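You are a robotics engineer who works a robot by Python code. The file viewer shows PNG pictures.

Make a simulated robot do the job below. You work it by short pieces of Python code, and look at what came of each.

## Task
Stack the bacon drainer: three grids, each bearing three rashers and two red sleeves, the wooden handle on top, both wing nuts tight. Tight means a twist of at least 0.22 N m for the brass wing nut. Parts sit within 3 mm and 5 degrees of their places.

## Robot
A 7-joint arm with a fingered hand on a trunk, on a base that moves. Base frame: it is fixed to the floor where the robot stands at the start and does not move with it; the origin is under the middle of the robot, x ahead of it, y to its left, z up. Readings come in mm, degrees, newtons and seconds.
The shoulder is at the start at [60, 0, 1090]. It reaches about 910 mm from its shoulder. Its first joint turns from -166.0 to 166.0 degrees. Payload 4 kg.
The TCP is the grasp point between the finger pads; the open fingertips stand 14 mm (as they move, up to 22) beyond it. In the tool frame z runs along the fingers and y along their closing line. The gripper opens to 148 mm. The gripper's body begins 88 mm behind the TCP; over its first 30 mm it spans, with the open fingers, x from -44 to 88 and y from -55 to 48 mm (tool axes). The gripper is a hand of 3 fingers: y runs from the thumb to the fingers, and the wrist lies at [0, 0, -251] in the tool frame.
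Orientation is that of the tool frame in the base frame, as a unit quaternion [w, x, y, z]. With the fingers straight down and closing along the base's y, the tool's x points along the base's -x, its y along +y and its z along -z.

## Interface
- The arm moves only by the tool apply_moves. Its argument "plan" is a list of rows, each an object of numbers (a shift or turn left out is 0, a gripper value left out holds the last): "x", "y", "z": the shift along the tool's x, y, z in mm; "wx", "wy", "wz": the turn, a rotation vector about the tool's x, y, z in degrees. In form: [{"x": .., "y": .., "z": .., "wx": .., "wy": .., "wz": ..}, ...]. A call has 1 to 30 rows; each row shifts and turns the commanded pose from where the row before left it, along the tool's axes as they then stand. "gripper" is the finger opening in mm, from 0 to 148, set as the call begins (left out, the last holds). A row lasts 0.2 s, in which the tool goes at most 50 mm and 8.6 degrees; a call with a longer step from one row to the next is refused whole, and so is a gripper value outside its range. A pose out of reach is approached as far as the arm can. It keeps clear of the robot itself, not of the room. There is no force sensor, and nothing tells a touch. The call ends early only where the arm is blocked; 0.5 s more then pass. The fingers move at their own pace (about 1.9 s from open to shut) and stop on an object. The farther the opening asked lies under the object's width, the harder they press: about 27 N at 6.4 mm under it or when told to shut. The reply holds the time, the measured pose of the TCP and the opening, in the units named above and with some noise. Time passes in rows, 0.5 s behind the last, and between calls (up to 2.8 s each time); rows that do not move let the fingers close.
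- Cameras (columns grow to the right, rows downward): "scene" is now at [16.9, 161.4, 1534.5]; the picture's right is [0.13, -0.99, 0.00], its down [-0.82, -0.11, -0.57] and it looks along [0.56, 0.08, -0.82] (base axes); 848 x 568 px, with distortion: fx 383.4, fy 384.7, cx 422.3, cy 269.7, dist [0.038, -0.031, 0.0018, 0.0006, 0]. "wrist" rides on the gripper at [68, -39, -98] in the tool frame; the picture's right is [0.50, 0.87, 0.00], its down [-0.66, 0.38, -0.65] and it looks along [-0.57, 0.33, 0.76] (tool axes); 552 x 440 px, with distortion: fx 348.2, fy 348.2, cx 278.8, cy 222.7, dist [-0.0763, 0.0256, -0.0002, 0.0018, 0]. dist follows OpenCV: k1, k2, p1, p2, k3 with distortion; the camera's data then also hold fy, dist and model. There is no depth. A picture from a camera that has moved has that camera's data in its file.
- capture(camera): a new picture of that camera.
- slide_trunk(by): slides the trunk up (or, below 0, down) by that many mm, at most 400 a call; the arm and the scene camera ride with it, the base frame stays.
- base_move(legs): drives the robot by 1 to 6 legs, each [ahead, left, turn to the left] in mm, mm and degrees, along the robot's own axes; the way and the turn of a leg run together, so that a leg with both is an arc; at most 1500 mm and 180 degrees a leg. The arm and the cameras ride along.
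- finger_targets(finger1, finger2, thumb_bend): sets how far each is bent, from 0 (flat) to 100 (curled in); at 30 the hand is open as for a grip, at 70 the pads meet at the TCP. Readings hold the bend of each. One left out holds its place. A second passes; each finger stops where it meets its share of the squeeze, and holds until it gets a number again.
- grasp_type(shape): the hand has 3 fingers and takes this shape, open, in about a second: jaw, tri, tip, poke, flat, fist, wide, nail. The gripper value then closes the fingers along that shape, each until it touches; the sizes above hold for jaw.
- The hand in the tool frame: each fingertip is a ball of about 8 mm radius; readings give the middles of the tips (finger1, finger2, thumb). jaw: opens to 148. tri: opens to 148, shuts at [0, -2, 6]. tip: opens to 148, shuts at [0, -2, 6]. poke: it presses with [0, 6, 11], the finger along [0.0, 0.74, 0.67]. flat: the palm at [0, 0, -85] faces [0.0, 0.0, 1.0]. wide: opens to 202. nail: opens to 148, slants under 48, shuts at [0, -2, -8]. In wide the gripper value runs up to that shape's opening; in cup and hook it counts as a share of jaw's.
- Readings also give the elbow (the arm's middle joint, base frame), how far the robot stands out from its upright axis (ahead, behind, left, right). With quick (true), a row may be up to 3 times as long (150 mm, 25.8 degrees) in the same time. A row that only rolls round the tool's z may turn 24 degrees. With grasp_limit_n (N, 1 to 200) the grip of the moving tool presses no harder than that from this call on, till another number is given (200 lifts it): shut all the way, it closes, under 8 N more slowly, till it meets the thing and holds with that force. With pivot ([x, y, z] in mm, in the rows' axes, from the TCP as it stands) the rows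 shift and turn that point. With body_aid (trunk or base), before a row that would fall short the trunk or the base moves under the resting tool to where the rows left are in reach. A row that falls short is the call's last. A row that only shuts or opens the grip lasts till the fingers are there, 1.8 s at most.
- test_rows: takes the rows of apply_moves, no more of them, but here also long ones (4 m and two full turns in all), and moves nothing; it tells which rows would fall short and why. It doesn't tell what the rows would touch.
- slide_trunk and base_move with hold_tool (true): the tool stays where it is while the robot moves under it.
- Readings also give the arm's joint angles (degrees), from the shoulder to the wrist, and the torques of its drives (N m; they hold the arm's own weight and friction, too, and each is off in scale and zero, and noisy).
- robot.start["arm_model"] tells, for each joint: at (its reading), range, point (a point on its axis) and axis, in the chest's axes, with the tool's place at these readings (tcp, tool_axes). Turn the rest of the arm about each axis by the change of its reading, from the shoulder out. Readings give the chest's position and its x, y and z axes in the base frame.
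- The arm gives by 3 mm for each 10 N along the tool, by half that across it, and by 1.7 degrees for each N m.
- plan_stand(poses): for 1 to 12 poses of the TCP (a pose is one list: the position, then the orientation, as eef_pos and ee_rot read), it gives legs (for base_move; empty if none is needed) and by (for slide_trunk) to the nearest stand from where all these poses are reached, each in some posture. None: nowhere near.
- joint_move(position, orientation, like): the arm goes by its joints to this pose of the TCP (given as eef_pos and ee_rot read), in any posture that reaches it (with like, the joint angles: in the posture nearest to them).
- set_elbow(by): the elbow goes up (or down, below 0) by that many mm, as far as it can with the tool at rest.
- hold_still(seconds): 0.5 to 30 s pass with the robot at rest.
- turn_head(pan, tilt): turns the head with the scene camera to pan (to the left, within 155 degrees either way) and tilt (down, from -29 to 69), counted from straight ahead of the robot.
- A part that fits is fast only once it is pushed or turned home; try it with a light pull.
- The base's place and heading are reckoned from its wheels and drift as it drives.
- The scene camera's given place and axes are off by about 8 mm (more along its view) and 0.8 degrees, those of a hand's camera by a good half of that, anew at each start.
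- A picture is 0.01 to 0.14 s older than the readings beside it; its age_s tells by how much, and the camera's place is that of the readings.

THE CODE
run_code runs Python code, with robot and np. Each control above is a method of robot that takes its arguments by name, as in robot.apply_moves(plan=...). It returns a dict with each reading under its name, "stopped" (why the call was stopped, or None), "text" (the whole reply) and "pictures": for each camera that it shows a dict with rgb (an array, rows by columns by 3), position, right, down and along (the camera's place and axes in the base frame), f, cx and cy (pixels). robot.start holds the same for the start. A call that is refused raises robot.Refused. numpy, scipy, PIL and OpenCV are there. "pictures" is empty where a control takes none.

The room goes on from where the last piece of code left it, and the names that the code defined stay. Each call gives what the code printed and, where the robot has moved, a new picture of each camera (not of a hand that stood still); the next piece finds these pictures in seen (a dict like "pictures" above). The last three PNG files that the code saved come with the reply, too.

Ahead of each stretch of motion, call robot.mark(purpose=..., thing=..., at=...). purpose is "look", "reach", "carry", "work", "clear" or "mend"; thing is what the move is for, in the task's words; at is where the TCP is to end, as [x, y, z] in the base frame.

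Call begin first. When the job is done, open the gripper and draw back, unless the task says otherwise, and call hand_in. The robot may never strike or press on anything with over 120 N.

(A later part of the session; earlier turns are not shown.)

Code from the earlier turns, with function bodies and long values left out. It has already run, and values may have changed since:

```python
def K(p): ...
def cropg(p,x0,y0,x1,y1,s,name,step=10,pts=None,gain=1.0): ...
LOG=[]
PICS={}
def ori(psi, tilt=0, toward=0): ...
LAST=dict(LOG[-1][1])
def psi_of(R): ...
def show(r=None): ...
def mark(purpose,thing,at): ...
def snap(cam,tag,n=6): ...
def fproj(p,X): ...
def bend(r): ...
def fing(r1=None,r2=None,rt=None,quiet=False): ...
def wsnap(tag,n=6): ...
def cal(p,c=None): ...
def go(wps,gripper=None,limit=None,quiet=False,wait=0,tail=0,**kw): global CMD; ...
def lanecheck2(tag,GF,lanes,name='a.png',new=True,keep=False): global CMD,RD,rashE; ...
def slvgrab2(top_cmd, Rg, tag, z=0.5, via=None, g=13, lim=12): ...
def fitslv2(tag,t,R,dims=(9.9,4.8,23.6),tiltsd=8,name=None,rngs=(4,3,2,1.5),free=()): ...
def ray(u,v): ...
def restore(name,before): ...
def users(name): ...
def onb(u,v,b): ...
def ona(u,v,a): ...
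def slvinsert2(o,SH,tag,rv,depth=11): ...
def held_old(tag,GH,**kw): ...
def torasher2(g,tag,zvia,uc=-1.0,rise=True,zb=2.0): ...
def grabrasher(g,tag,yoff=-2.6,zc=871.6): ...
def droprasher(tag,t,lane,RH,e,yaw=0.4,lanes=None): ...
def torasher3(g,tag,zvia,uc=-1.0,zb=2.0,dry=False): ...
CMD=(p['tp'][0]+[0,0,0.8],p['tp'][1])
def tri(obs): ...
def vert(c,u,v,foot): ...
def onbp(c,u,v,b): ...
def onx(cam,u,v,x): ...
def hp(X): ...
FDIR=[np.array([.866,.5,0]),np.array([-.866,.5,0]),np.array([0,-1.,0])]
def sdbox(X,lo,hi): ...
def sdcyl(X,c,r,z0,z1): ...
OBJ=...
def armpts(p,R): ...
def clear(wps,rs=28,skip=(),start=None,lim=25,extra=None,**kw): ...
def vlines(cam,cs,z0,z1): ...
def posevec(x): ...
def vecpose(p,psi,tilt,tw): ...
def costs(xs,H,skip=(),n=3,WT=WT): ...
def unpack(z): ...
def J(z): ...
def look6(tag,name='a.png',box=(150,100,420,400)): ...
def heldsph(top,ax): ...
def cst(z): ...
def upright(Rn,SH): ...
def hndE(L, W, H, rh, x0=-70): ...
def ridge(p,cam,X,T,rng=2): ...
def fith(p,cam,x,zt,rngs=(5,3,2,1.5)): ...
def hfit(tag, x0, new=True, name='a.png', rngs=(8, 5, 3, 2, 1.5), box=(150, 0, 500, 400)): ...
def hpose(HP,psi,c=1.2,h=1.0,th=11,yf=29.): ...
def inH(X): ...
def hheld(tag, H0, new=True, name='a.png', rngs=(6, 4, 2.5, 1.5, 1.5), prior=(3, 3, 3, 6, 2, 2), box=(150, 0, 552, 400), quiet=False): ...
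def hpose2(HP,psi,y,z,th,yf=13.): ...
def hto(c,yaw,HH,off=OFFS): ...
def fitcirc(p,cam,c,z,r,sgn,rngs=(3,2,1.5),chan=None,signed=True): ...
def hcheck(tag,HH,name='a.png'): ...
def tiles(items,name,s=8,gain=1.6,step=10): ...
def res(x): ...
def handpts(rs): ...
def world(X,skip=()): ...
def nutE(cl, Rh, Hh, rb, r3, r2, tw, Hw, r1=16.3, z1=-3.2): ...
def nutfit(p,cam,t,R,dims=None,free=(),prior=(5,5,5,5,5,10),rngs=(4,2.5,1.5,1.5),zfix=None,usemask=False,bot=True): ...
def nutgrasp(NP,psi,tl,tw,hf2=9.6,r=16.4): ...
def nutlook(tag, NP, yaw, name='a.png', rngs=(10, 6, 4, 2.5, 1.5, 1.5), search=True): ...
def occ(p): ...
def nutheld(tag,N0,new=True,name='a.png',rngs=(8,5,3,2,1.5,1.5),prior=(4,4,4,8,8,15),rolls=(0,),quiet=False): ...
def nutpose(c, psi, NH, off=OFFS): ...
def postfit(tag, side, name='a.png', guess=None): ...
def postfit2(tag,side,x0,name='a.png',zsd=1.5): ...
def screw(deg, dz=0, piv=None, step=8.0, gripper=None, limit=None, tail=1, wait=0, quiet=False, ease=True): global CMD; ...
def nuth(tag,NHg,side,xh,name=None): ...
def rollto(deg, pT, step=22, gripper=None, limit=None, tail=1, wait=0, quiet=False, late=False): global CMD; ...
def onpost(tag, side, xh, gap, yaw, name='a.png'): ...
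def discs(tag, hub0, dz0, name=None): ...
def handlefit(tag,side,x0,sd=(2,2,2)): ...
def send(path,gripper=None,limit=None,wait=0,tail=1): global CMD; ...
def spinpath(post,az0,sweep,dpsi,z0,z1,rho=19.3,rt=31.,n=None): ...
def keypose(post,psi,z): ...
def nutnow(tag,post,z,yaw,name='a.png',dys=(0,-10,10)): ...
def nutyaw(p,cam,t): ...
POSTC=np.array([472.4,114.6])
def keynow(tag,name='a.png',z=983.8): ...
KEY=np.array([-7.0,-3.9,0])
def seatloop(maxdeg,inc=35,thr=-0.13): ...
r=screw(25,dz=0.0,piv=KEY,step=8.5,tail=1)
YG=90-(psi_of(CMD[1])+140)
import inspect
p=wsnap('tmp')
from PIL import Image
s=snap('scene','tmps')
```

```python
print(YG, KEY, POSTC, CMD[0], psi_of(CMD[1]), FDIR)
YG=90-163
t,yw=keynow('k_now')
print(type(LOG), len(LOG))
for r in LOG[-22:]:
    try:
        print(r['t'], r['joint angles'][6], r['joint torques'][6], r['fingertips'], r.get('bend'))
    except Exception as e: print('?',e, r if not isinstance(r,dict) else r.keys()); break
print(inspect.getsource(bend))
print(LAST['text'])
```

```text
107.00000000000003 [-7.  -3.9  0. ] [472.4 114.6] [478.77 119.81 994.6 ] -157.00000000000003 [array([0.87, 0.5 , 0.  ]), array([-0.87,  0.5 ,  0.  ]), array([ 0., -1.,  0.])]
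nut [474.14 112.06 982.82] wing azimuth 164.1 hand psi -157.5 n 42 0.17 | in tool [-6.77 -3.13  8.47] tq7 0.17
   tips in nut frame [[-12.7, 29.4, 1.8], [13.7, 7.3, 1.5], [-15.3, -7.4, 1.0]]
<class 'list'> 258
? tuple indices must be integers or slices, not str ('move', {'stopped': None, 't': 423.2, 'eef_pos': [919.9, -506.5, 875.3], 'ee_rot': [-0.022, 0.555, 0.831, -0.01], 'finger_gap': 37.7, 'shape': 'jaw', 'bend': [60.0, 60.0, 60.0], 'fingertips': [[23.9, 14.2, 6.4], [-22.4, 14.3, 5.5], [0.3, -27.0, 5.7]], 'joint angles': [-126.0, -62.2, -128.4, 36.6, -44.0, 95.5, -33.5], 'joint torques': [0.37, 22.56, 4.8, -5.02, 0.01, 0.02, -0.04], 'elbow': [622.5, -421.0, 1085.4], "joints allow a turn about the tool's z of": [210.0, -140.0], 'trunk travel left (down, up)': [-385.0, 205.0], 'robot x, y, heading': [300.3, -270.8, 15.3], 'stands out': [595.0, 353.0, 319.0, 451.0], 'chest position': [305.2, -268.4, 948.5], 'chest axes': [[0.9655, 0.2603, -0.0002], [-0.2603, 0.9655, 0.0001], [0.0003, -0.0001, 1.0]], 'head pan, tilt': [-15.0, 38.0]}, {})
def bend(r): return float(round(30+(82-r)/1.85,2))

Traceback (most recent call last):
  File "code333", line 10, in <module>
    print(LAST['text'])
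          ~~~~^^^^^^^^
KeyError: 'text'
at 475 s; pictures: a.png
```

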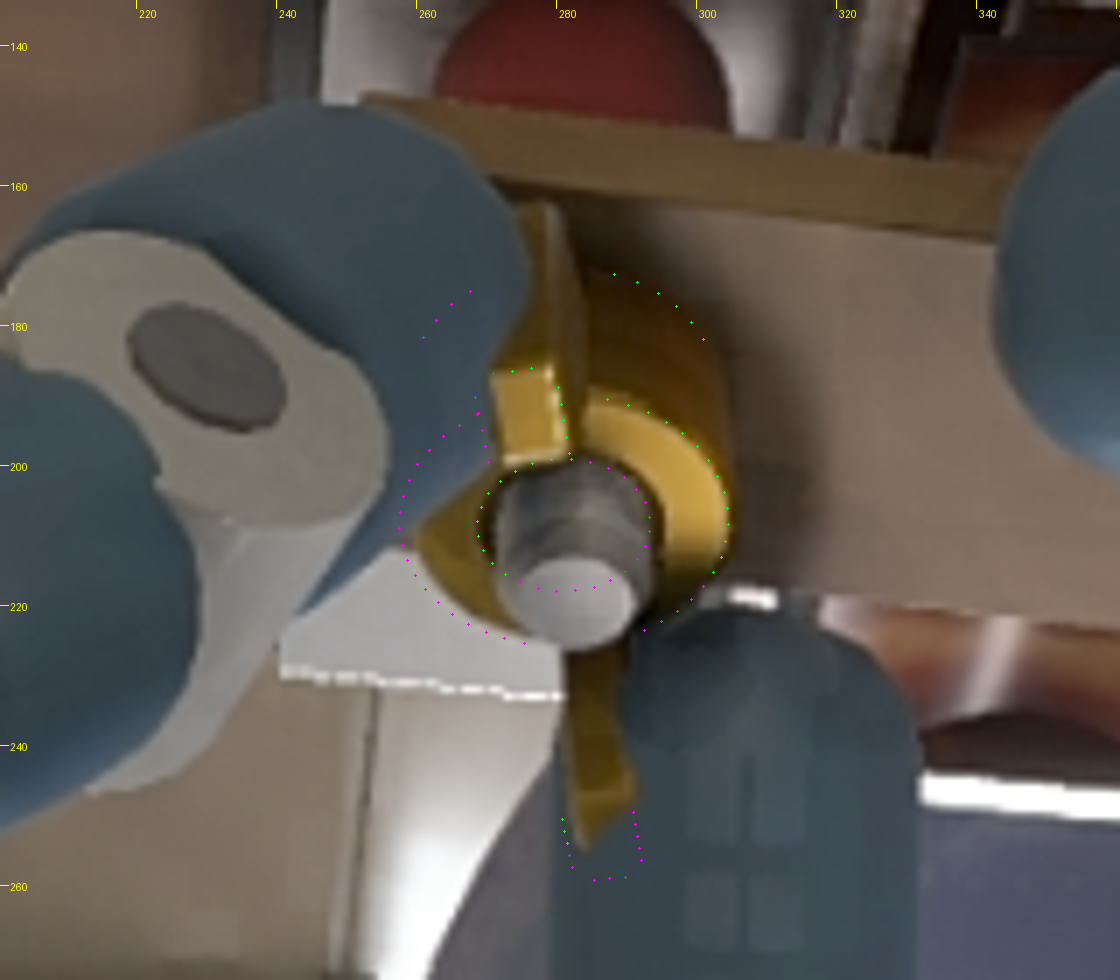

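```python
for k,r,*_ in LOG[-40:]:
    print(k,r['t'], 'q7',r['joint angles'][6], 'tq7',r['joint torques'][6], r['fingertips'], r.get('bend'))
c=robot.capture(camera='wrist'); print(c.keys()); print(c.get('text'))
```

```text
move 394.0 q7 69.2 tq7 -0.03 [[49.5, 29.1, 6.5], [-49.5, 28.9, 6.3], [0.5, -37.5, 9.0]] [43.0, 43.0, 59.0]
move 394.9 q7 69.2 tq7 -0.03 [[49.5, 29.1, 6.5], [-49.5, 28.9, 6.3], [-0.6, -15.1, 6.2]] [43.0, 43.0, 67.0]
move 396.2 q7 69.2 tq7 0.01 [[51.1, 32.0, 5.9], [-50.3, 32.1, 5.5], [0.5, -4.8, 5.4]] [42.0, 42.0, 71.0]
move 397.5 q7 68.9 tq7 -0.02 [[50.3, 28.9, 5.9], [-49.6, 29.3, 5.6], [-0.2, -6.3, 5.1]] [43.0, 43.0, 71.0]
move 399.0 q7 63.3 tq7 -0.01 [[21.3, 11.7, 5.3], [-22.1, 12.8, 5.4], [-0.4, -23.2, 5.0]] [61.0, 61.0, 60.0]
move 399.9 q7 63.3 tq7 -0.03 [[22.0, 12.9, 6.0], [-21.8, 13.5, 5.8], [-0.3, -36.2, 5.9]] [61.0, 60.0, 54.0]
move 401.6 q7 64.4 tq7 0.0 [[22.0, 12.9, 6.0], [-21.8, 13.5, 5.8], [-0.3, -36.2, 5.9]] [60.0, 60.0, 54.0]
move 402.3 q7 64.5 tq7 -0.04 [[22.0, 12.9, 6.0], [-21.8, 13.5, 5.8], [-0.3, -36.2, 5.9]] [60.0, 61.0, 54.0]
move 403.6 q7 64.5 tq7 -0.03 [[21.9, 13.7, 6.2], [-22.3, 13.7, 5.9], [0.1, -25.3, 7.2]] [60.0, 60.0, 62.0]
move 405.0 q7 63.8 tq7 -0.02 [[22.6, 17.2, 7.3], [-22.5, 16.6, 5.9], [0.1, -22.0, 6.1]] [59.0, 59.0, 63.0]
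move 406.5 q7 60.3 tq7 -0.03 [[22.6, 17.2, 7.3], [-22.5, 16.6, 5.9], [0.1, -22.0, 6.1]] [59.0, 59.0, 63.0]
move 409.8 q7 29.5 tq7 0.0 [[22.6, 17.2, 7.3], [-23.0, 15.5, 5.9], [0.1, -22.0, 6.1]] [59.0, 59.0, 63.0]
move 410.8 q7 30.4 tq7 -0.06 [[22.6, 17.2, 7.3], [-23.0, 15.5, 5.9], [0.1, -22.0, 6.1]] [59.0, 59.0, 63.0]
move 412.4 q7 30.9 tq7 -0.03 [[22.4, 16.2, 7.2], [-23.0, 13.7, 6.2], [0.1, -22.0, 6.1]] [59.0, 60.0, 63.0]
move 414.6 q7 30.6 tq7 -0.03 [[27.2, 16.8, 4.9], [-27.3, 15.7, 5.0], [0.7, -33.4, 5.7]] [57.0, 57.0, 56.0]
move 418.6 q7 -37.3 tq7 0.0 [[23.9, 14.2, 6.4], [-22.4, 14.3, 5.5], [0.3, -27.0, 5.7]] [60.0, 60.0, 60.0]
move 420.1 q7 -35.9 tq7 -0.07 [[23.9, 14.2, 6.4], [-22.4, 14.3, 5.5], [0.3, -27.0, 5.7]] [60.0, 60.0, 60.0]
move 422.1 q7 -34.6 tq7 0.02 [[23.9, 14.2, 6.4], [-22.4, 14.3, 5.5], [0.3, -27.0, 5.7]] [60.0, 60.0, 60.0]
move 423.2 q7 -33.5 tq7 -0.04 [[23.9, 14.2, 6.4], [-22.4, 14.3, 5.5], [0.3, -27.0, 5.7]] [60.0, 60.0, 60.0]
move 424.7 q7 -33.5 tq7 -0.04 [[12.0, 6.3, 5.6], [-12.9, 6.8, 4.3], [0.0, -13.9, 5.3]] [67.0, 66.0, 65.0]
move 425.6 q7 -34.0 tq7 -0.05 [[12.0, 6.3, 5.6], [-12.9, 6.8, 4.3], [0.0, -13.9, 5.3]] [67.0, 66.0, 65.0]
move 431.6 q7 -123.4 tq7 -0.04 [[12.1, 6.9, 3.5], [-13.4, 8.0, 5.5], [0.0, -13.9, 5.3]] [68.0, 66.0, 66.0]
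move 433.0 q7 -123.3 tq7 0.02 [[12.1, 6.9, 3.5], [-13.4, 8.0, 5.5], [0.0, -13.9, 5.3]] [68.0, 67.0, 66.0]
move 436.0 q7 -49.6 tq7 -0.05 [[12.8, 7.9, 4.6], [-13.4, 8.0, 5.5], [0.1, -13.1, 4.6]] [67.0, 66.0, 66.0]
move 438.9 q7 153.0 tq7 -0.05 [[12.5, 6.4, 6.1], [-13.4, 8.0, 5.5], [-0.1, -14.1, 4.4]] [67.0, 66.0, 66.0]
move 440.2 q7 153.1 tq7 -0.03 [[26.1, 15.5, 6.7], [-26.5, 15.6, 4.8], [-0.2, -31.2, 6.4]] [58.0, 58.0, 58.0]
move 443.8 q7 -118.7 tq7 0.01 [[26.1, 15.5, 6.7], [-25.8, 14.7, 6.6], [-0.2, -31.2, 6.4]] [58.0, 58.0, 58.0]
move 449.1 q7 157.1 tq7 -0.04 [[11.7, 7.6, 4.7], [-12.3, 6.9, 4.8], [-0.5, -13.8, 4.4]] [67.0, 67.0, 66.0]
move 455.6 q7 -7.2 tq7 0.08 [[27.5, 15.7, 6.0], [-25.7, 14.6, 6.3], [0.3, -31.8, 6.5]] [58.0, 58.0, 57.0]
move 459.4 q7 -12.5 tq7 -0.05 [[27.5, 15.7, 6.0], [-25.7, 14.6, 6.3], [0.8, -34.8, 6.7]] [58.0, 58.0, 57.0]
move 461.4 q7 -46.7 tq7 0.02 [[27.5, 15.7, 6.0], [-25.7, 14.6, 6.3], [0.1, -30.3, 5.3]] [58.0, 58.0, 58.0]
move 462.6 q7 -75.4 tq7 -0.01 [[27.5, 15.7, 6.0], [-25.7, 14.6, 6.3], [0.1, -30.3, 5.3]] [58.0, 58.0, 58.0]
move 465.7 q7 -22.6 tq7 -0.05 [[8.9, 5.7, 3.2], [-8.3, 9.5, 3.1], [-0.3, -15.0, 5.5]] [70.0, 69.0, 66.0]
move 467.0 q7 -22.7 tq7 -0.04 [[21.4, 12.0, 6.3], [-14.7, 8.6, 5.8], [-0.2, -17.9, 6.3]] [61.0, 65.0, 65.0]
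move 468.4 q7 5.3 tq7 0.0 [[21.4, 12.0, 6.3], [-14.8, 10.5, 6.1], [-0.3, -18.3, 8.3]] [61.0, 64.0, 67.0]
move 469.7 q7 35.3 tq7 0.04 [[21.4, 12.0, 6.3], [-14.5, 9.3, 6.4], [-0.5, -16.8, 5.5]] [61.0, 65.0, 65.0]
move 471.0 q7 69.9 tq7 0.07 [[21.4, 12.0, 6.3], [-14.1, 9.2, 5.9], [0.2, -18.9, 5.0]] [61.0, 65.0, 64.0]
move 472.2 q7 104.4 tq7 0.0 [[21.4, 12.0, 6.3], [-13.8, 9.8, 6.0], [-0.2, -18.0, 6.5]] [61.0, 65.0, 66.0]
move 473.5 q7 137.7 tq7 0.09 [[21.4, 12.0, 6.3], [-13.0, 11.3, 4.5], [-0.1, -18.2, 4.7]] [61.0, 65.0, 64.0]
move 474.7 q7 159.1 tq7 0.17 [[21.4, 12.0, 6.3], [-13.0, 11.1, 7.3], [0.6, -18.4, 7.1]] [61.0, 65.0, 66.0]
dict_keys(['stopped', 'text', 'taken', 'pictures'])
taken
at 475 s; pictures: none, as the robot has not moved
```

```python
pe,Re=keypose(POSTC,0,CMD[0][2])
mark('work','left wing nut',keypose(POSTC,50,CMD[0][2])[0])
r=screw(-203,piv=KEY,step=22,gripper=46,tail=1)
YG=90-164
t,yw=keynow('k2a')
```

```text
Traceback (most recent call last):
  File "code335", line 3, in <module>
    r=screw(-203,piv=KEY,step=22,gripper=46,tail=1)
  File "code313", line 12, in screw
    r=upd(robot.apply_moves(**a)); p0,Rm=CMD; q=np.array([piv[0],piv[1],0]); Rn=Rm@Rot.from_euler('z',deg,degrees=True).as_matrix(); CMD=(p0+Rm@q-Rn@q+dz*Rm[:,2],Rn)
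          ~~~~~~~~~~~~~~~~~^^^^^
Refused: row 2 steps farther than a row can; nothing moved
at 475 s; pictures: scene, wrist
```

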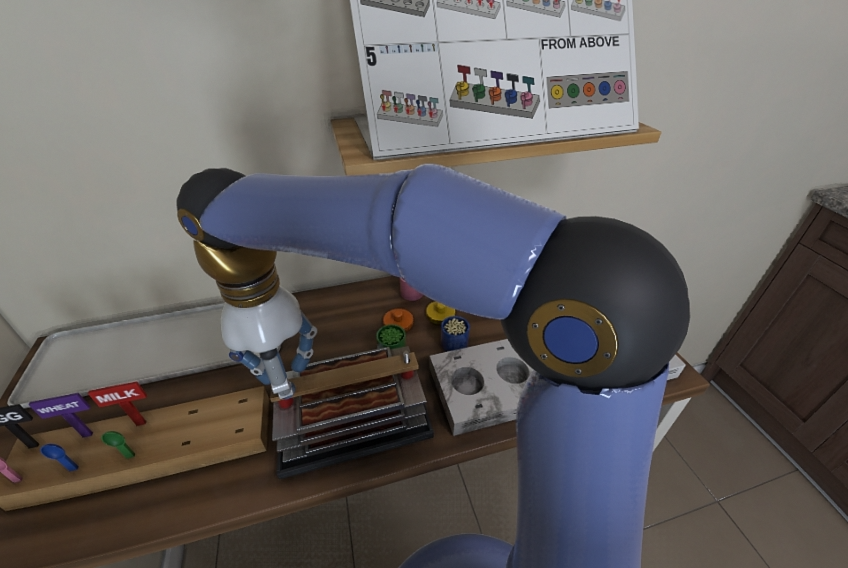

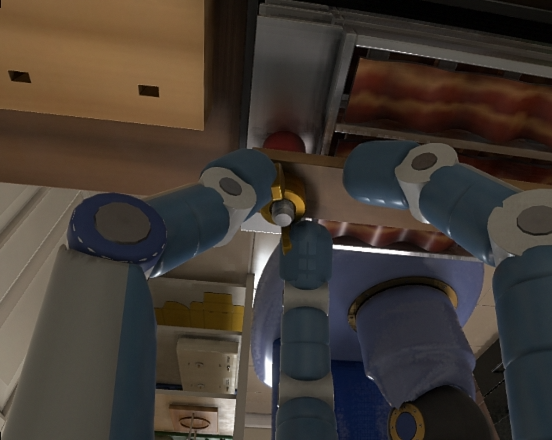

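```python
r=rollto(-203,pe,step=21,gripper=46,tail=1)
YG=90-164
t,yw=keynow('k2a')
```

```text
t 477.2 T [470.06 104.21 991.6 ] psi -0.48 zax [-0.002, 0.0003, -1.0] gap 46.9 stop None
   q [-153.4, -46.4, -75.5, 97.5, -44.7, 95.0, -12.4] tq [0.72, 11.66, 7.84, -5.35, 0.1, 0.03, 0.03] elbow [ 780.43   14.02 1190.1 ] tips [[26.5, 16.7, 5.6], [-27.5, 15.6, 5.8], [-0.6, -30.9, 5.9]]
   turn left [210.0, -170.0]
nut [473.04 113.44 981.7 ] wing azimuth 164.2 hand psi -0.5 n 67 0.25 | in tool [-9.96 -3.3   8.53] tq7 0.03
   tips in nut frame [[29.9, -28.9, 3.3], [-21.9, -13.6, 2.5], [16.3, 24.2, 2.8]]
at 477 s; pictures: scene, wrist, a.png
```

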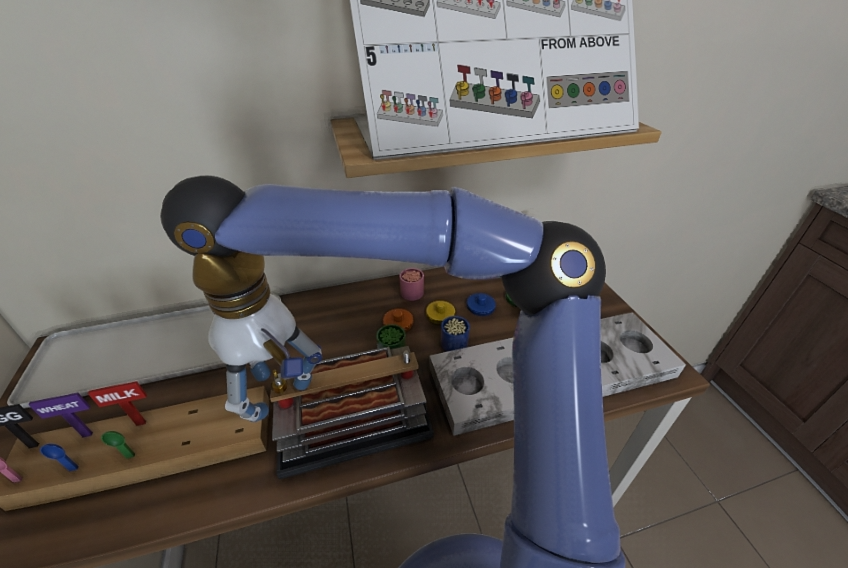

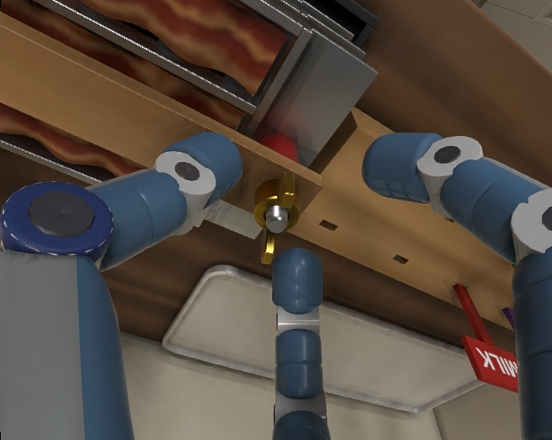

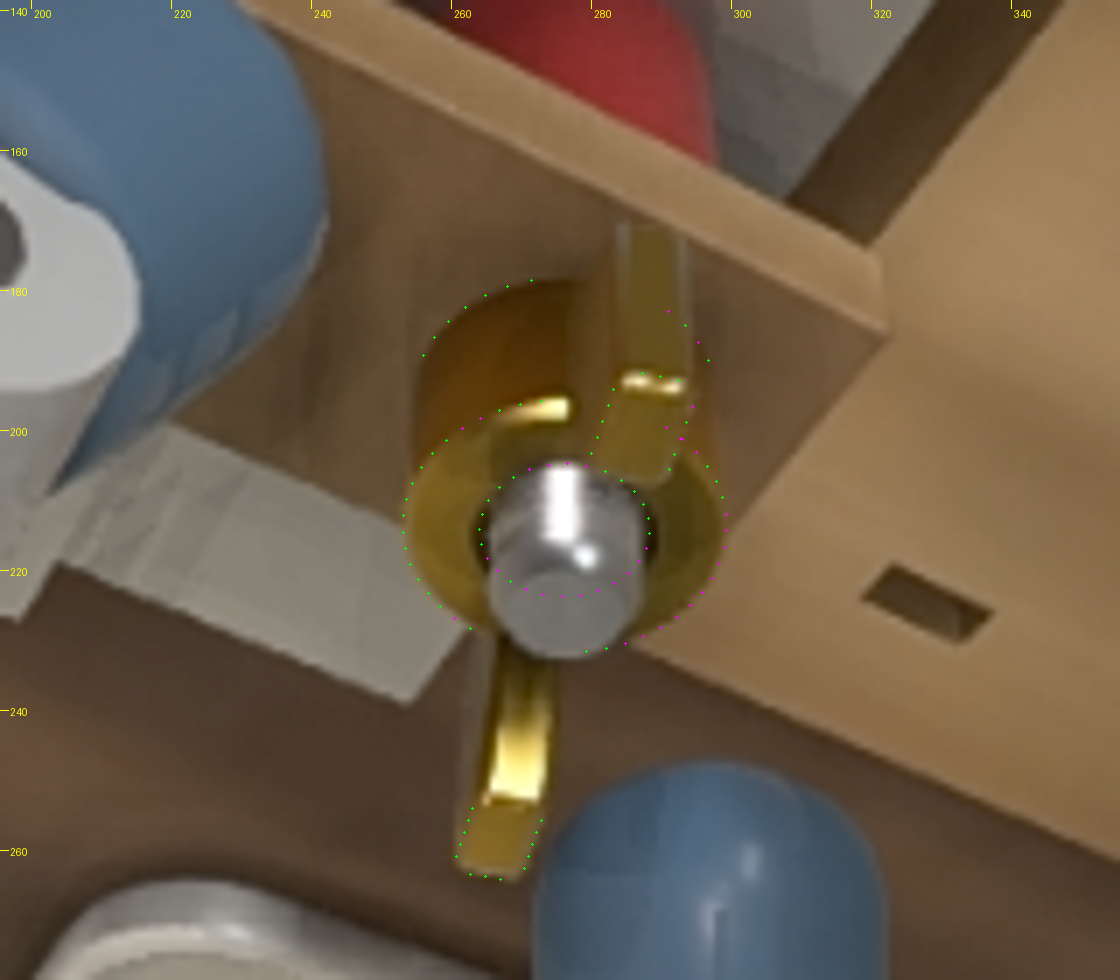

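```python
POSTC=np.array([471.9,116.7])
pk,Rk=keypose(POSTC,0,CMD[0][2]-0.5)
go([(pk,Rk)],gripper=38,blend=5,quiet=True)
fing(24,17,16)
t,yw=keynow('k2b')
```

```text
t 478.8 T [469.74 106.38 991.9 ] psi -0.25 zax [-0.002, 0.0003, -1.0] gap 21.4 stop None
   q [-153.7, -46.5, -75.9, 97.1, -44.9, 95.1, -12.4] tq [0.32, 11.31, 8.34, -4.87, 0.05, -0.19, -0.03] elbow [ 776.97   12.09 1188.5 ] tips [[20.1, 11.8, 6.9], [-15.7, 8.8, 5.9], [0.5, -17.1, 6.4]]
   bend [61.0, 65.0, 65.0] camTCP [470.   106.04 990.18] err [ 2.   -3.66 -3.92] rot err [-0.04  0.18  0.27]
nut [473.41 113.05 982.07] wing azimuth 164.5 hand psi -0.3 n 32 0.16 | in tool [-7.   -3.47  8.09] tq7 -0.03
   tips in nut frame [[22.1, -21.9, 1.2], [-11.6, -9.5, 2.2], [10.8, 11.2, 1.7]]
at 479 s; pictures: scene, wrist, a.png
```

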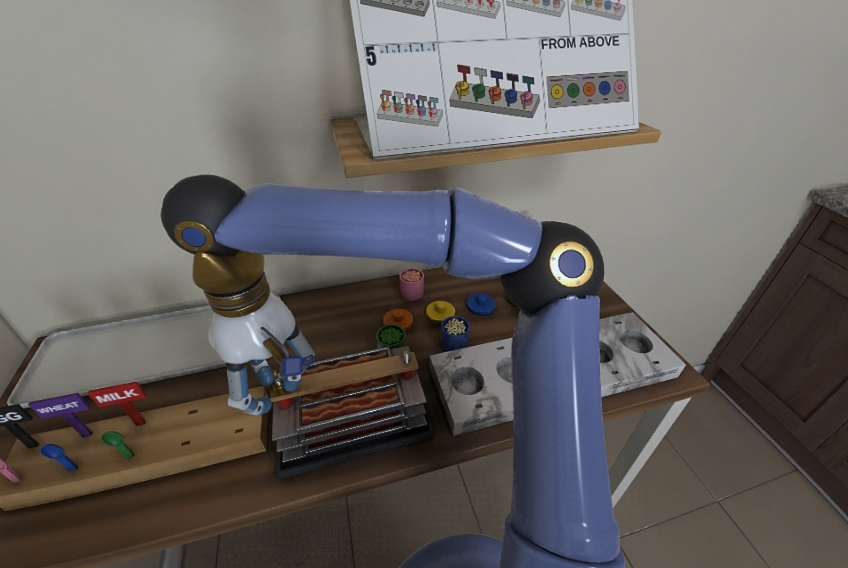

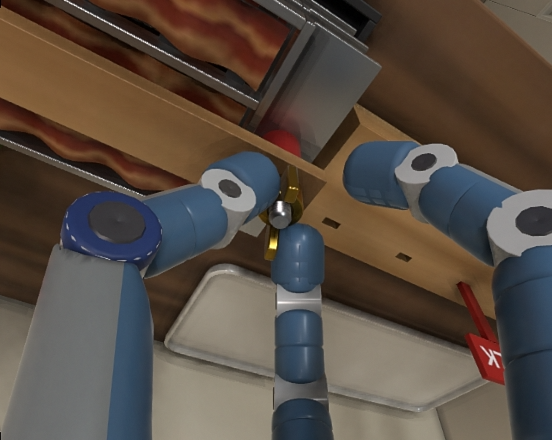

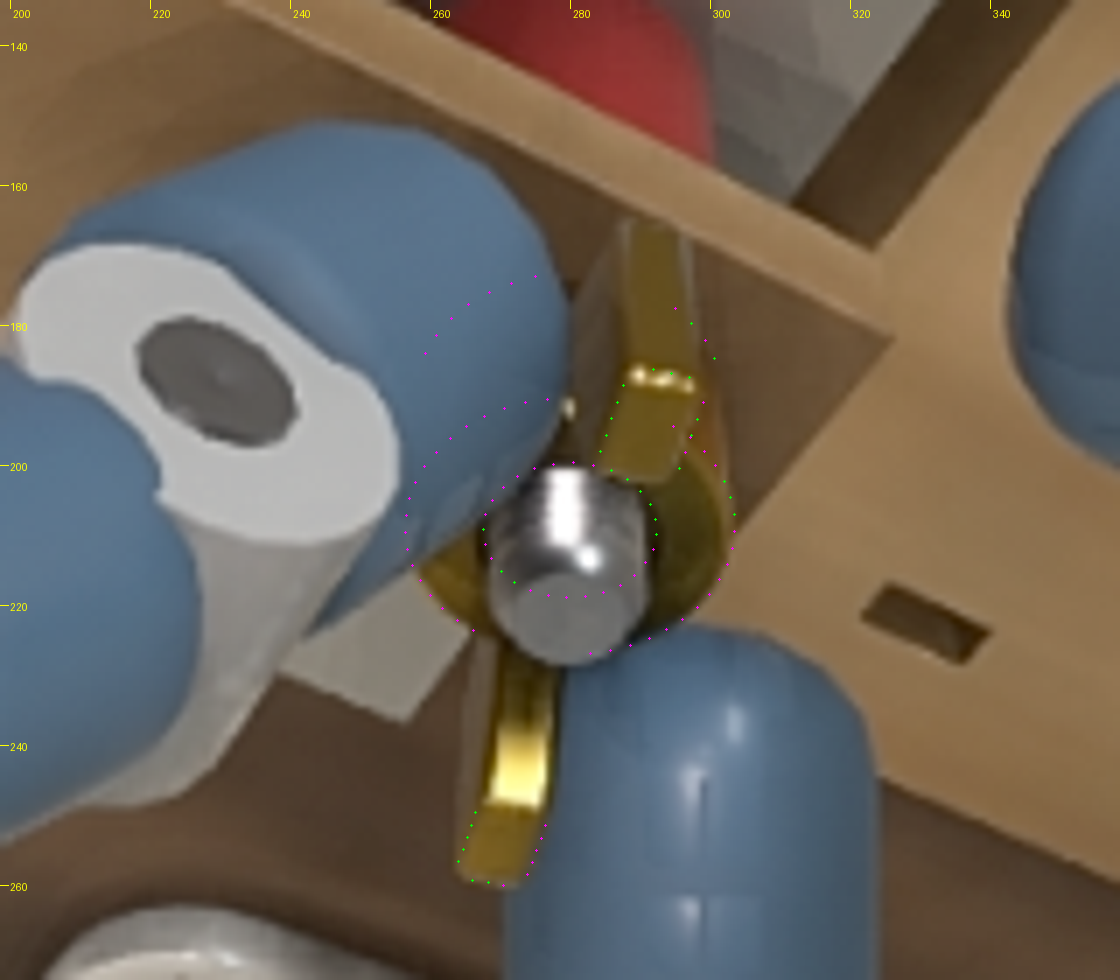

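```python
r=screw(45,piv=KEY,step=8,tail=1)
YG=90-180
t,yw=keynow('k2c')
```

```text
t 480.7 T [468.98 112.11 993.1 ] psi 44.34 zax [0.0042, -0.0047, -1.0] gap 21.3 stop None
   q [-152.7, -36.4, -85.2, 95.5, -36.1, 88.7, 23.3] tq [0.36, 9.67, 7.18, -7.03, -0.38, -1.3, 0.37] elbow [ 763.81  -25.13 1221.9 ] tips [[20.1, 11.8, 6.9], [-12.7, 13.9, 5.0], [-0.1, -17.3, 8.0]]
   turn left [170.0, -210.0] CMD [464.19 114.51 994.1 ]
nut [474.3  113.76 980.83] wing azimuth 179.3 hand psi 44.2 n 45 0.2 | in tool [-5.98 -2.   10.11] tq7 0.37
   tips in nut frame [[8.6, -28.2, 3.4], [-16.2, -6.5, 4.4], [14.9, 6.7, 2.7]]
at 481 s; pictures: scene, wrist, a.png
```

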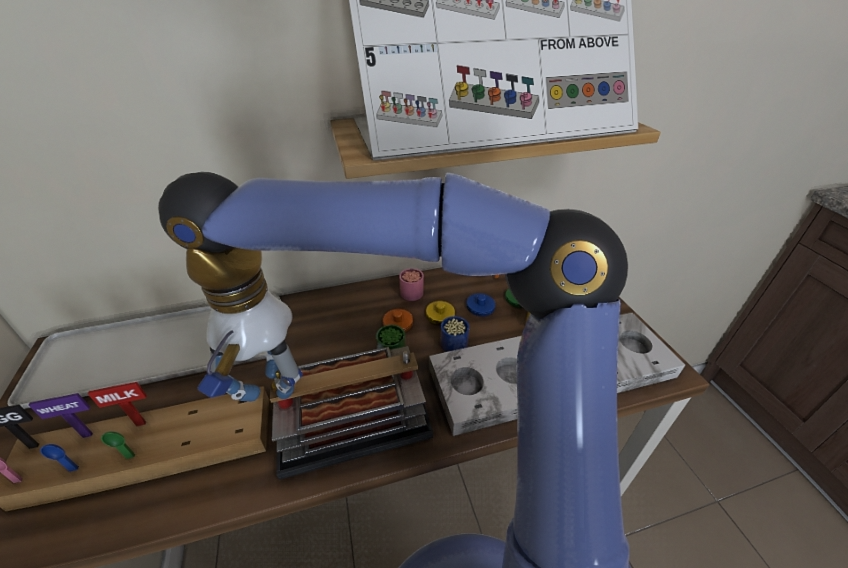

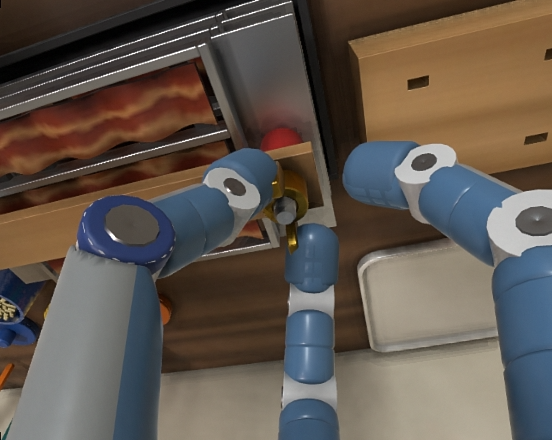

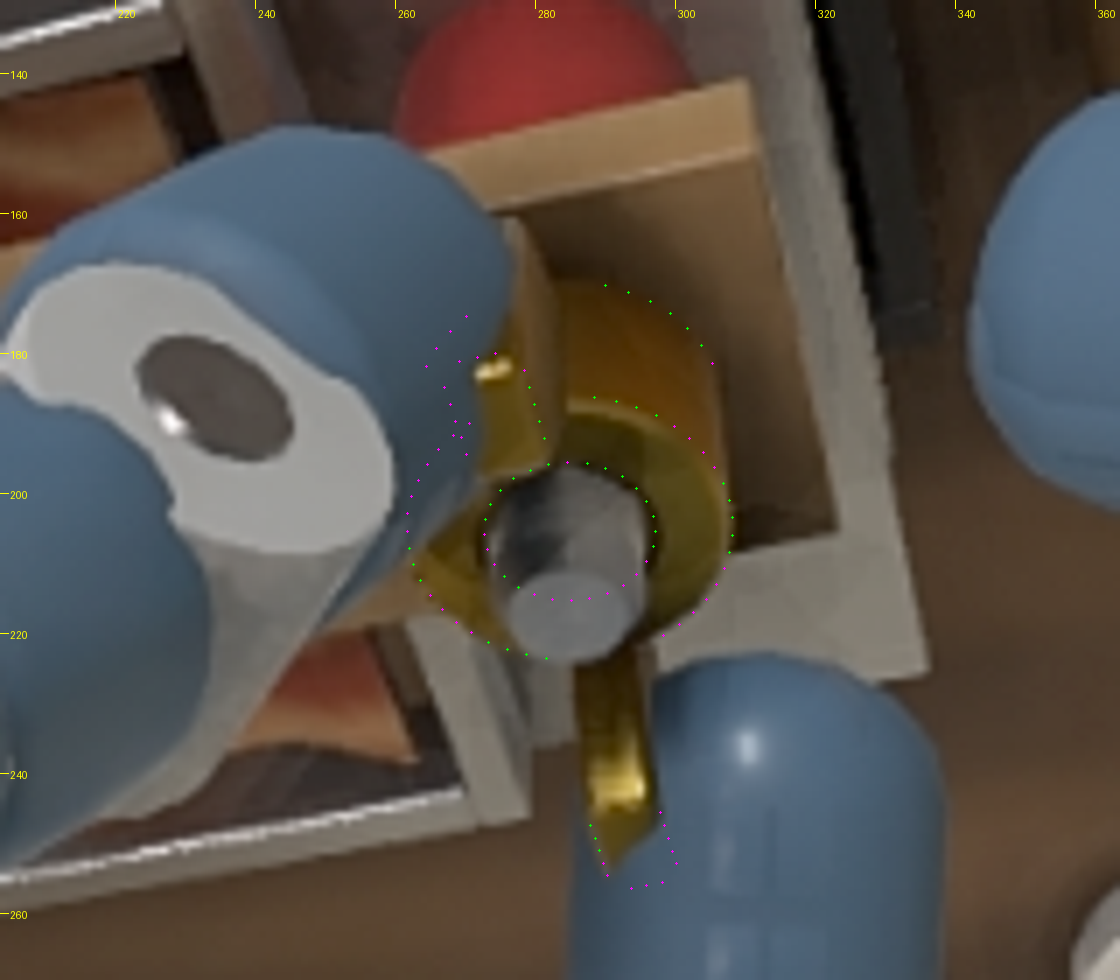

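```python
NP1=np.array([891.8,407.3,871.])
res=[]
for k,p in PICS.items():
    try:
        cam=cal(p); uv=fproj(cam,NP1[None])[0]; h,w=p['rgb'].shape[:2]; d=np.linalg.norm(cam['position']-NP1)
        if 15<uv[0]<w-15 and 15<uv[1]<h-15 and (NP1-cam['position'])@cam['along']>0 and d<420: res.append((round(d),k,uv.round(0),cam['position'].round(0)))
    except Exception as e: pass
for x in sorted(res,key=lambda x:x[0])[:25]: print(x)
```

```text
(181, 's6d', array([451., 289.]), array([987., 281., 960.]))
(181, 's6pre', array([451., 289.]), array([987., 281., 960.]))
(181, 's6pin', array([450., 289.]), array([987., 281., 960.]))
(181, 's6pin2', array([450., 289.]), array([987., 281., 960.]))
(181, 's6g', array([442., 300.]), array([984., 276., 956.]))
(196, 's6c', array([430., 237.]), array([989., 266., 965.]))
(240, 's6b', array([408., 217.]), array([982., 210., 973.]))
(283, 's6a', array([359., 206.]), array([ 984.,  173., 1000.]))
at 481 s; pictures: none, as the robot has not moved
```

```python
cropg(PICS['s6b'],0,0,552,440,2,'a.png',step=0,gain=1.4)
cropg(PICS['s6c'],330,120,552,330,5,'b.png',step=20,gain=1.4)
print(robot.start['arm_model'])
print(LAST)
```

```text
{'at': [17.75, -14.12, -12.75, 123.77, -3.29, 70.04, -119.01], 'range': [[-164.0, 164.0], [-84.0, 118.0], [-147.0, 147.0], [2.0, 147.0], [-164.0, 164.0], [-115.0, 115.0], [-172.0, 172.0]], 'point': [[60.0, 0.0, -161.7], [60.0, 0.0, 0.2], [36.6, 7.5, 98.1], [12.3, 6.8, 335.3], [107.2, -48.3, 334.3], [288.0, -148.5, 259.2], [288.0, -148.5, 189.2]], 'axis': [[0.0, 0.0, -1.0], [0.3048, 0.9524, 0.0], [-0.2323, 0.0743, 0.9698], [0.5012, 0.8637, 0.0539], [0.8221, -0.4557, -0.3413], [0.4848, 0.8746, -0.0001], [-0.0001, 0.0, -1.0]], 'slides': [False, False, False, False, False, False, False], 'tcp': [288.0, -148.5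, 8.5], 'tool_axes': [[-1.0, -0.0002, 0.0001], [-0.0002, 1.0, 0.0], [-0.0001, 0.0, -1.0]]}
{'stopped': None, 't': 480.7, 'eef_pos': [613.4, 59.5, 993.1], 'ee_rot': [-0.001, 0.246, 0.969, -0.003], 'finger_gap': 21.3, 'shape': 'fingers', 'bend': [61.0, 65.0, 67.0], 'fingertips': [[20.1, 11.8, 6.9], [-12.7, 13.9, 5.0], [-0.1, -17.3, 8.0]], 'joint angles': [-152.7, -36.4, -85.2, 95.5, -36.1, 88.7, 23.3], 'joint torques': [0.36, 9.67, 7.18, -7.03, -0.38, -1.3, 0.37], 'elbow': [561.9, -261.6, 1221.9], "joints allow a turn about the tool's z of": [170.0, -210.0], 'trunk travel left (down, up)': [-385.0, 205.0], 'robot x, y, heading': [300.3, -270.9, 15.3], 'stands out': [444.0, 353.0, 319.0, 289.0], 'chest position': [305.1, -267.7, 950.6], 'chest axes': [[0.9655, 0.2603, 0.0003], [-0.2603, 0.9655, 0.0005], [-0.0002, -0.0006, 1.0]], 'head pan, tilt': [-15.0, 38.0]}
at 481 s; pictures: a.png, b.png
```

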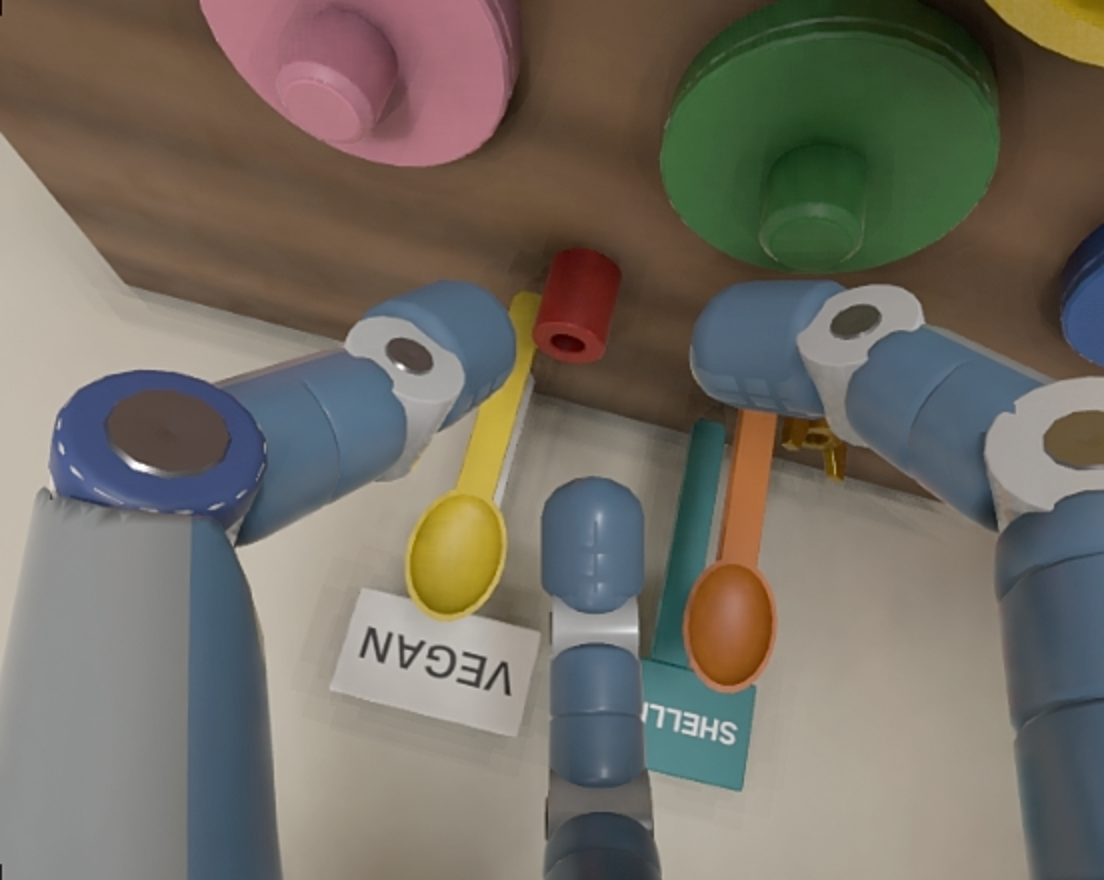

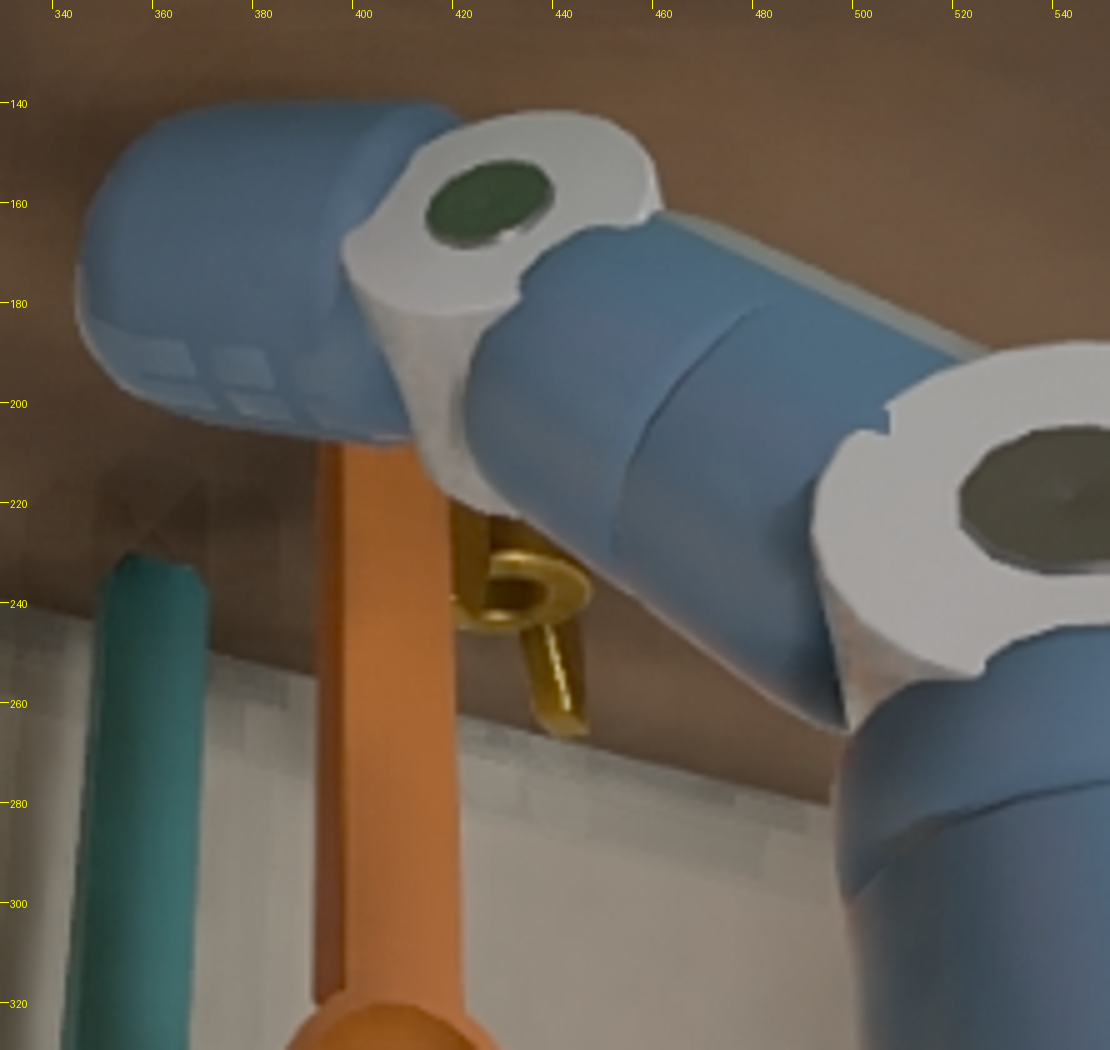

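```python
OBJ['nut1']=(891.8,407.3)
SK=('nut1','nut2','table')
def gpose(psi,tl,tw,hub,NP=NP1,h=9.6,r=16.4):
    Rt=ori(psi,tl,tw); f=Rt@(FDIR[hub]*r+[0,0,6]); c=Rt@[0,0,6]
    return np.array([NP[0]-c[0],NP[1]-c[1],NP[2]-11+h-f[2]]),Rt
def clr(p,R,rs,skip=SK):
    H,L=handpts(rs); A,E,d=armpts(p,R); X=np.vstack([H[:,:3]@R.T+p,A[:,:3]]); rr=np.r_[H[:,3],A[:,3]]; LL=np.r_[L,['forearm']*len(A)]
    return sorted([(round(float((v-rr).min()),1),k,str(LL[np.argmin(v-rr)])) for k,v in world(X,skip).items()])[:4]
for psi0,hub in((4,0),(124,2),(64,1),(184,0),(304,2)):
    for tl in(8,12,16,20,25):
        best=[]
        for tw in range(0,110,6):
            for dp in(-12,-6,0,6,12):
                p,R=gpose(psi0+dp,tl,tw,hub); c=clr(p,R,26); best.append((c[0][0],dp,tw,c))
        b=max(best,key=lambda x:x[0]); b0=max([x for x in best if x[1]==0],key=lambda x:x[0]); print(psi0,tl,'best',b[1:3],b[0],'| dp0',b0[2],b0[3])
```

```text
4 8 best (0, 24) -10.1 | dp0 24 [(-10.1, 'teal', 'body'), (-8.9, 'wall', 'f2m'), (-4.2, 'ospoon', 'thp'), (21.1, 'shelf', 'forearm')]
4 12 best (-12, 0) -3.3 | dp0 36 [(-7.0, 'ospoon', 'thp'), (-6.7, 'wall', 'f2m'), (-5.4, 'teal', 'body'), (14.6, 'shelf', 'forearm')]
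4 16 best (-12, 48) -0.6 | dp0 54 [(-7.2, 'wall', 'f2m'), (-6.9, 'ospoon', 'thp'), (-0.9, 'teal', 'body'), (13.8, 'shelf', 'forearm')]
4 20 best (-12, 60) -0.9 | dp0 60 [(-7.8, 'ospoon', 'thp'), (-6.9, 'wall', 'f2m'), (4.1, 'teal', 'body'), (14.3, 'shelf', 'forearm')]
4 25 best (-12, 60) -0.9 | dp0 66 [(-7.2, 'ospoon', 'thp'), (-7.0, 'wall', 'f2m'), (11.2, 'teal', 'body'), (17.0, 'shelf', 'forearm')]
124 8 best (0, 24) -10.1 | dp0 24 [(-10.1, 'teal', 'body'), (-8.9, 'wall', 'f1m'), (-4.3, 'ospoon', 'f2p'), (21.1, 'shelf', 'forearm')]
124 12 best (-12, 0) -3.3 | dp0 36 [(-7.1, 'ospoon', 'f2p'), (-6.7, 'wall', 'f1m'), (-5.4, 'teal', 'body'), (14.6, 'shelf', 'forearm')]
124 16 best (-12, 48) -0.6 | dp0 54 [(-7.2, 'wall', 'f1m'), (-7.0, 'ospoon', 'f2p'), (-0.9, 'teal', 'body'), (13.8, 'shelf', 'forearm')]
124 20 best (-12, 60) -0.9 | dp0 60 [(-7.9, 'ospoon', 'f2p'), (-6.9, 'wall', 'f1m'), (4.1, 'teal', 'body'), (14.3, 'shelf', 'forearm')]
124 25 best (-12, 60) -0.8 | dp0 0 [(-6.6, 'ospoon', 'f2p'), (10.4, 'wall', 'f1m'), (10.5, 'teal', 'f1p'), (18.7, 'yspoon', 'f2m')]
64 8 best (0, 18) -12.4 | dp0 18 [(-12.4, 'teal', 'f2p'), (-4.5, 'wall', 'f2m'), (-2.9, 'ospoon', 'body'), (23.5, 'shelf', 'forearm')]
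64 12 best (-6, 66) -10.7 | dp0 18 [(-11.8, 'teal', 'f2p'), (-3.5, 'ospoon', 'body'), (-0.6, 'wall', 'f2m'), (18.6, 'shelf', 'forearm')]
64 16 best (-6, 18) -8.5 | dp0 30 [(-8.7, 'teal', 'f2p'), (-4.3, 'ospoon', 'body'), (2.3, 'wall', 'f2m'), (17.7, 'shelf', 'forearm')]
64 20 best (-12, 54) -5.6 | dp0 78 [(-7.5, 'wall', 'f2m'), (-6.9, 'teal', 'f2p'), (4.0, 'ospoon', 'thd'), (29.4, 'shelf', 'forearm')]
64 25 best (-12, 54) -2.5 | dp0 72 [(-4.3, 'teal', 'f2p'), (-3.8, 'wall', 'f2m'), (3.9, 'ospoon', 'thd'), (26.4, 'shelf', 'forearm')]
184 8 best (-12, 0) -20.1 | dp0 0 [(-29.5, 'wall', 'cam'), (-12.9, 'teal', 'f1p'), (-3.8, 'ospoon', 'body'), (24.7, 'shelf', 'forearm')]
184 12 best (-12, 18) -13.7 | dp0 0 [(-20.7, 'wall', 'cam'), (-13.4, 'teal', 'f1p'), (-5.2, 'ospoon', 'body'), (20.2, 'shelf', 'forearm')]
184 16 best (-6, 12) -8.8 | dp0 12 [(-12.8, 'wall', 'cam'), (-12.7, 'teal', 'f1p'), (-5.6, 'ospoon', 'body'), (17.9, 'shelf', 'forearm')]
184 20 best (-6, 18) -7.6 | dp0 30 [(-9.9, 'wall', 'cam'), (-8.8, 'teal', 'f1m'), (-3.4, 'ospoon', 'body'), (19.4, 'shelf', 'forearm')]
184 25 best (-12, 48) -4.5 | dp0 36 [(-5.1, 'teal', 'f1m'), (-4.1, 'wall', 'cam'), (0.3, 'ospoon', 'body'), (22.2, 'glid', 'f2m')]
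304 8 best (-6, 96) -12.3 | dp0 108 [(-12.3, 'teal', 'body'), (-10.5, 'wall', 'thm'), (-2.3, 'ospoon', 'f1p'), (4.7, 'white', 'cam')]
304 12 best (-12, 72) -10.2 | dp0 18 [(-10.5, 'teal', 'thp'), (-3.5, 'ospoon', 'body'), (2.7, 'wall', 'thm'), (5.1, 'yspoon', 'cam')]
304 16 best (-6, 18) -7.1 | dp0 84 [(-7.6, 'teal', 'thp'), (-6.7, 'wall', 'thm'), (2.1, 'ospoon', 'f1d'), (21.1, 'white', 'cam')]
304 20 best (-12, 60) -4.5 | dp0 84 [(-6.3, 'wall', 'thm'), (-4.9, 'teal', 'thp'), (3.1, 'ospoon', 'f1d'), (28.1, 'white', 'cam')]
304 25 best (-6, 66) -1.8 | dp0 36 [(-3.1, 'teal', 'thm'), (0.3, 'ospoon', 'body'), (12.8, 'wall', 'thm'), (22.2, 'glid', 'f1m')]
at 481 s; pictures: none, as the robot has not moved
```

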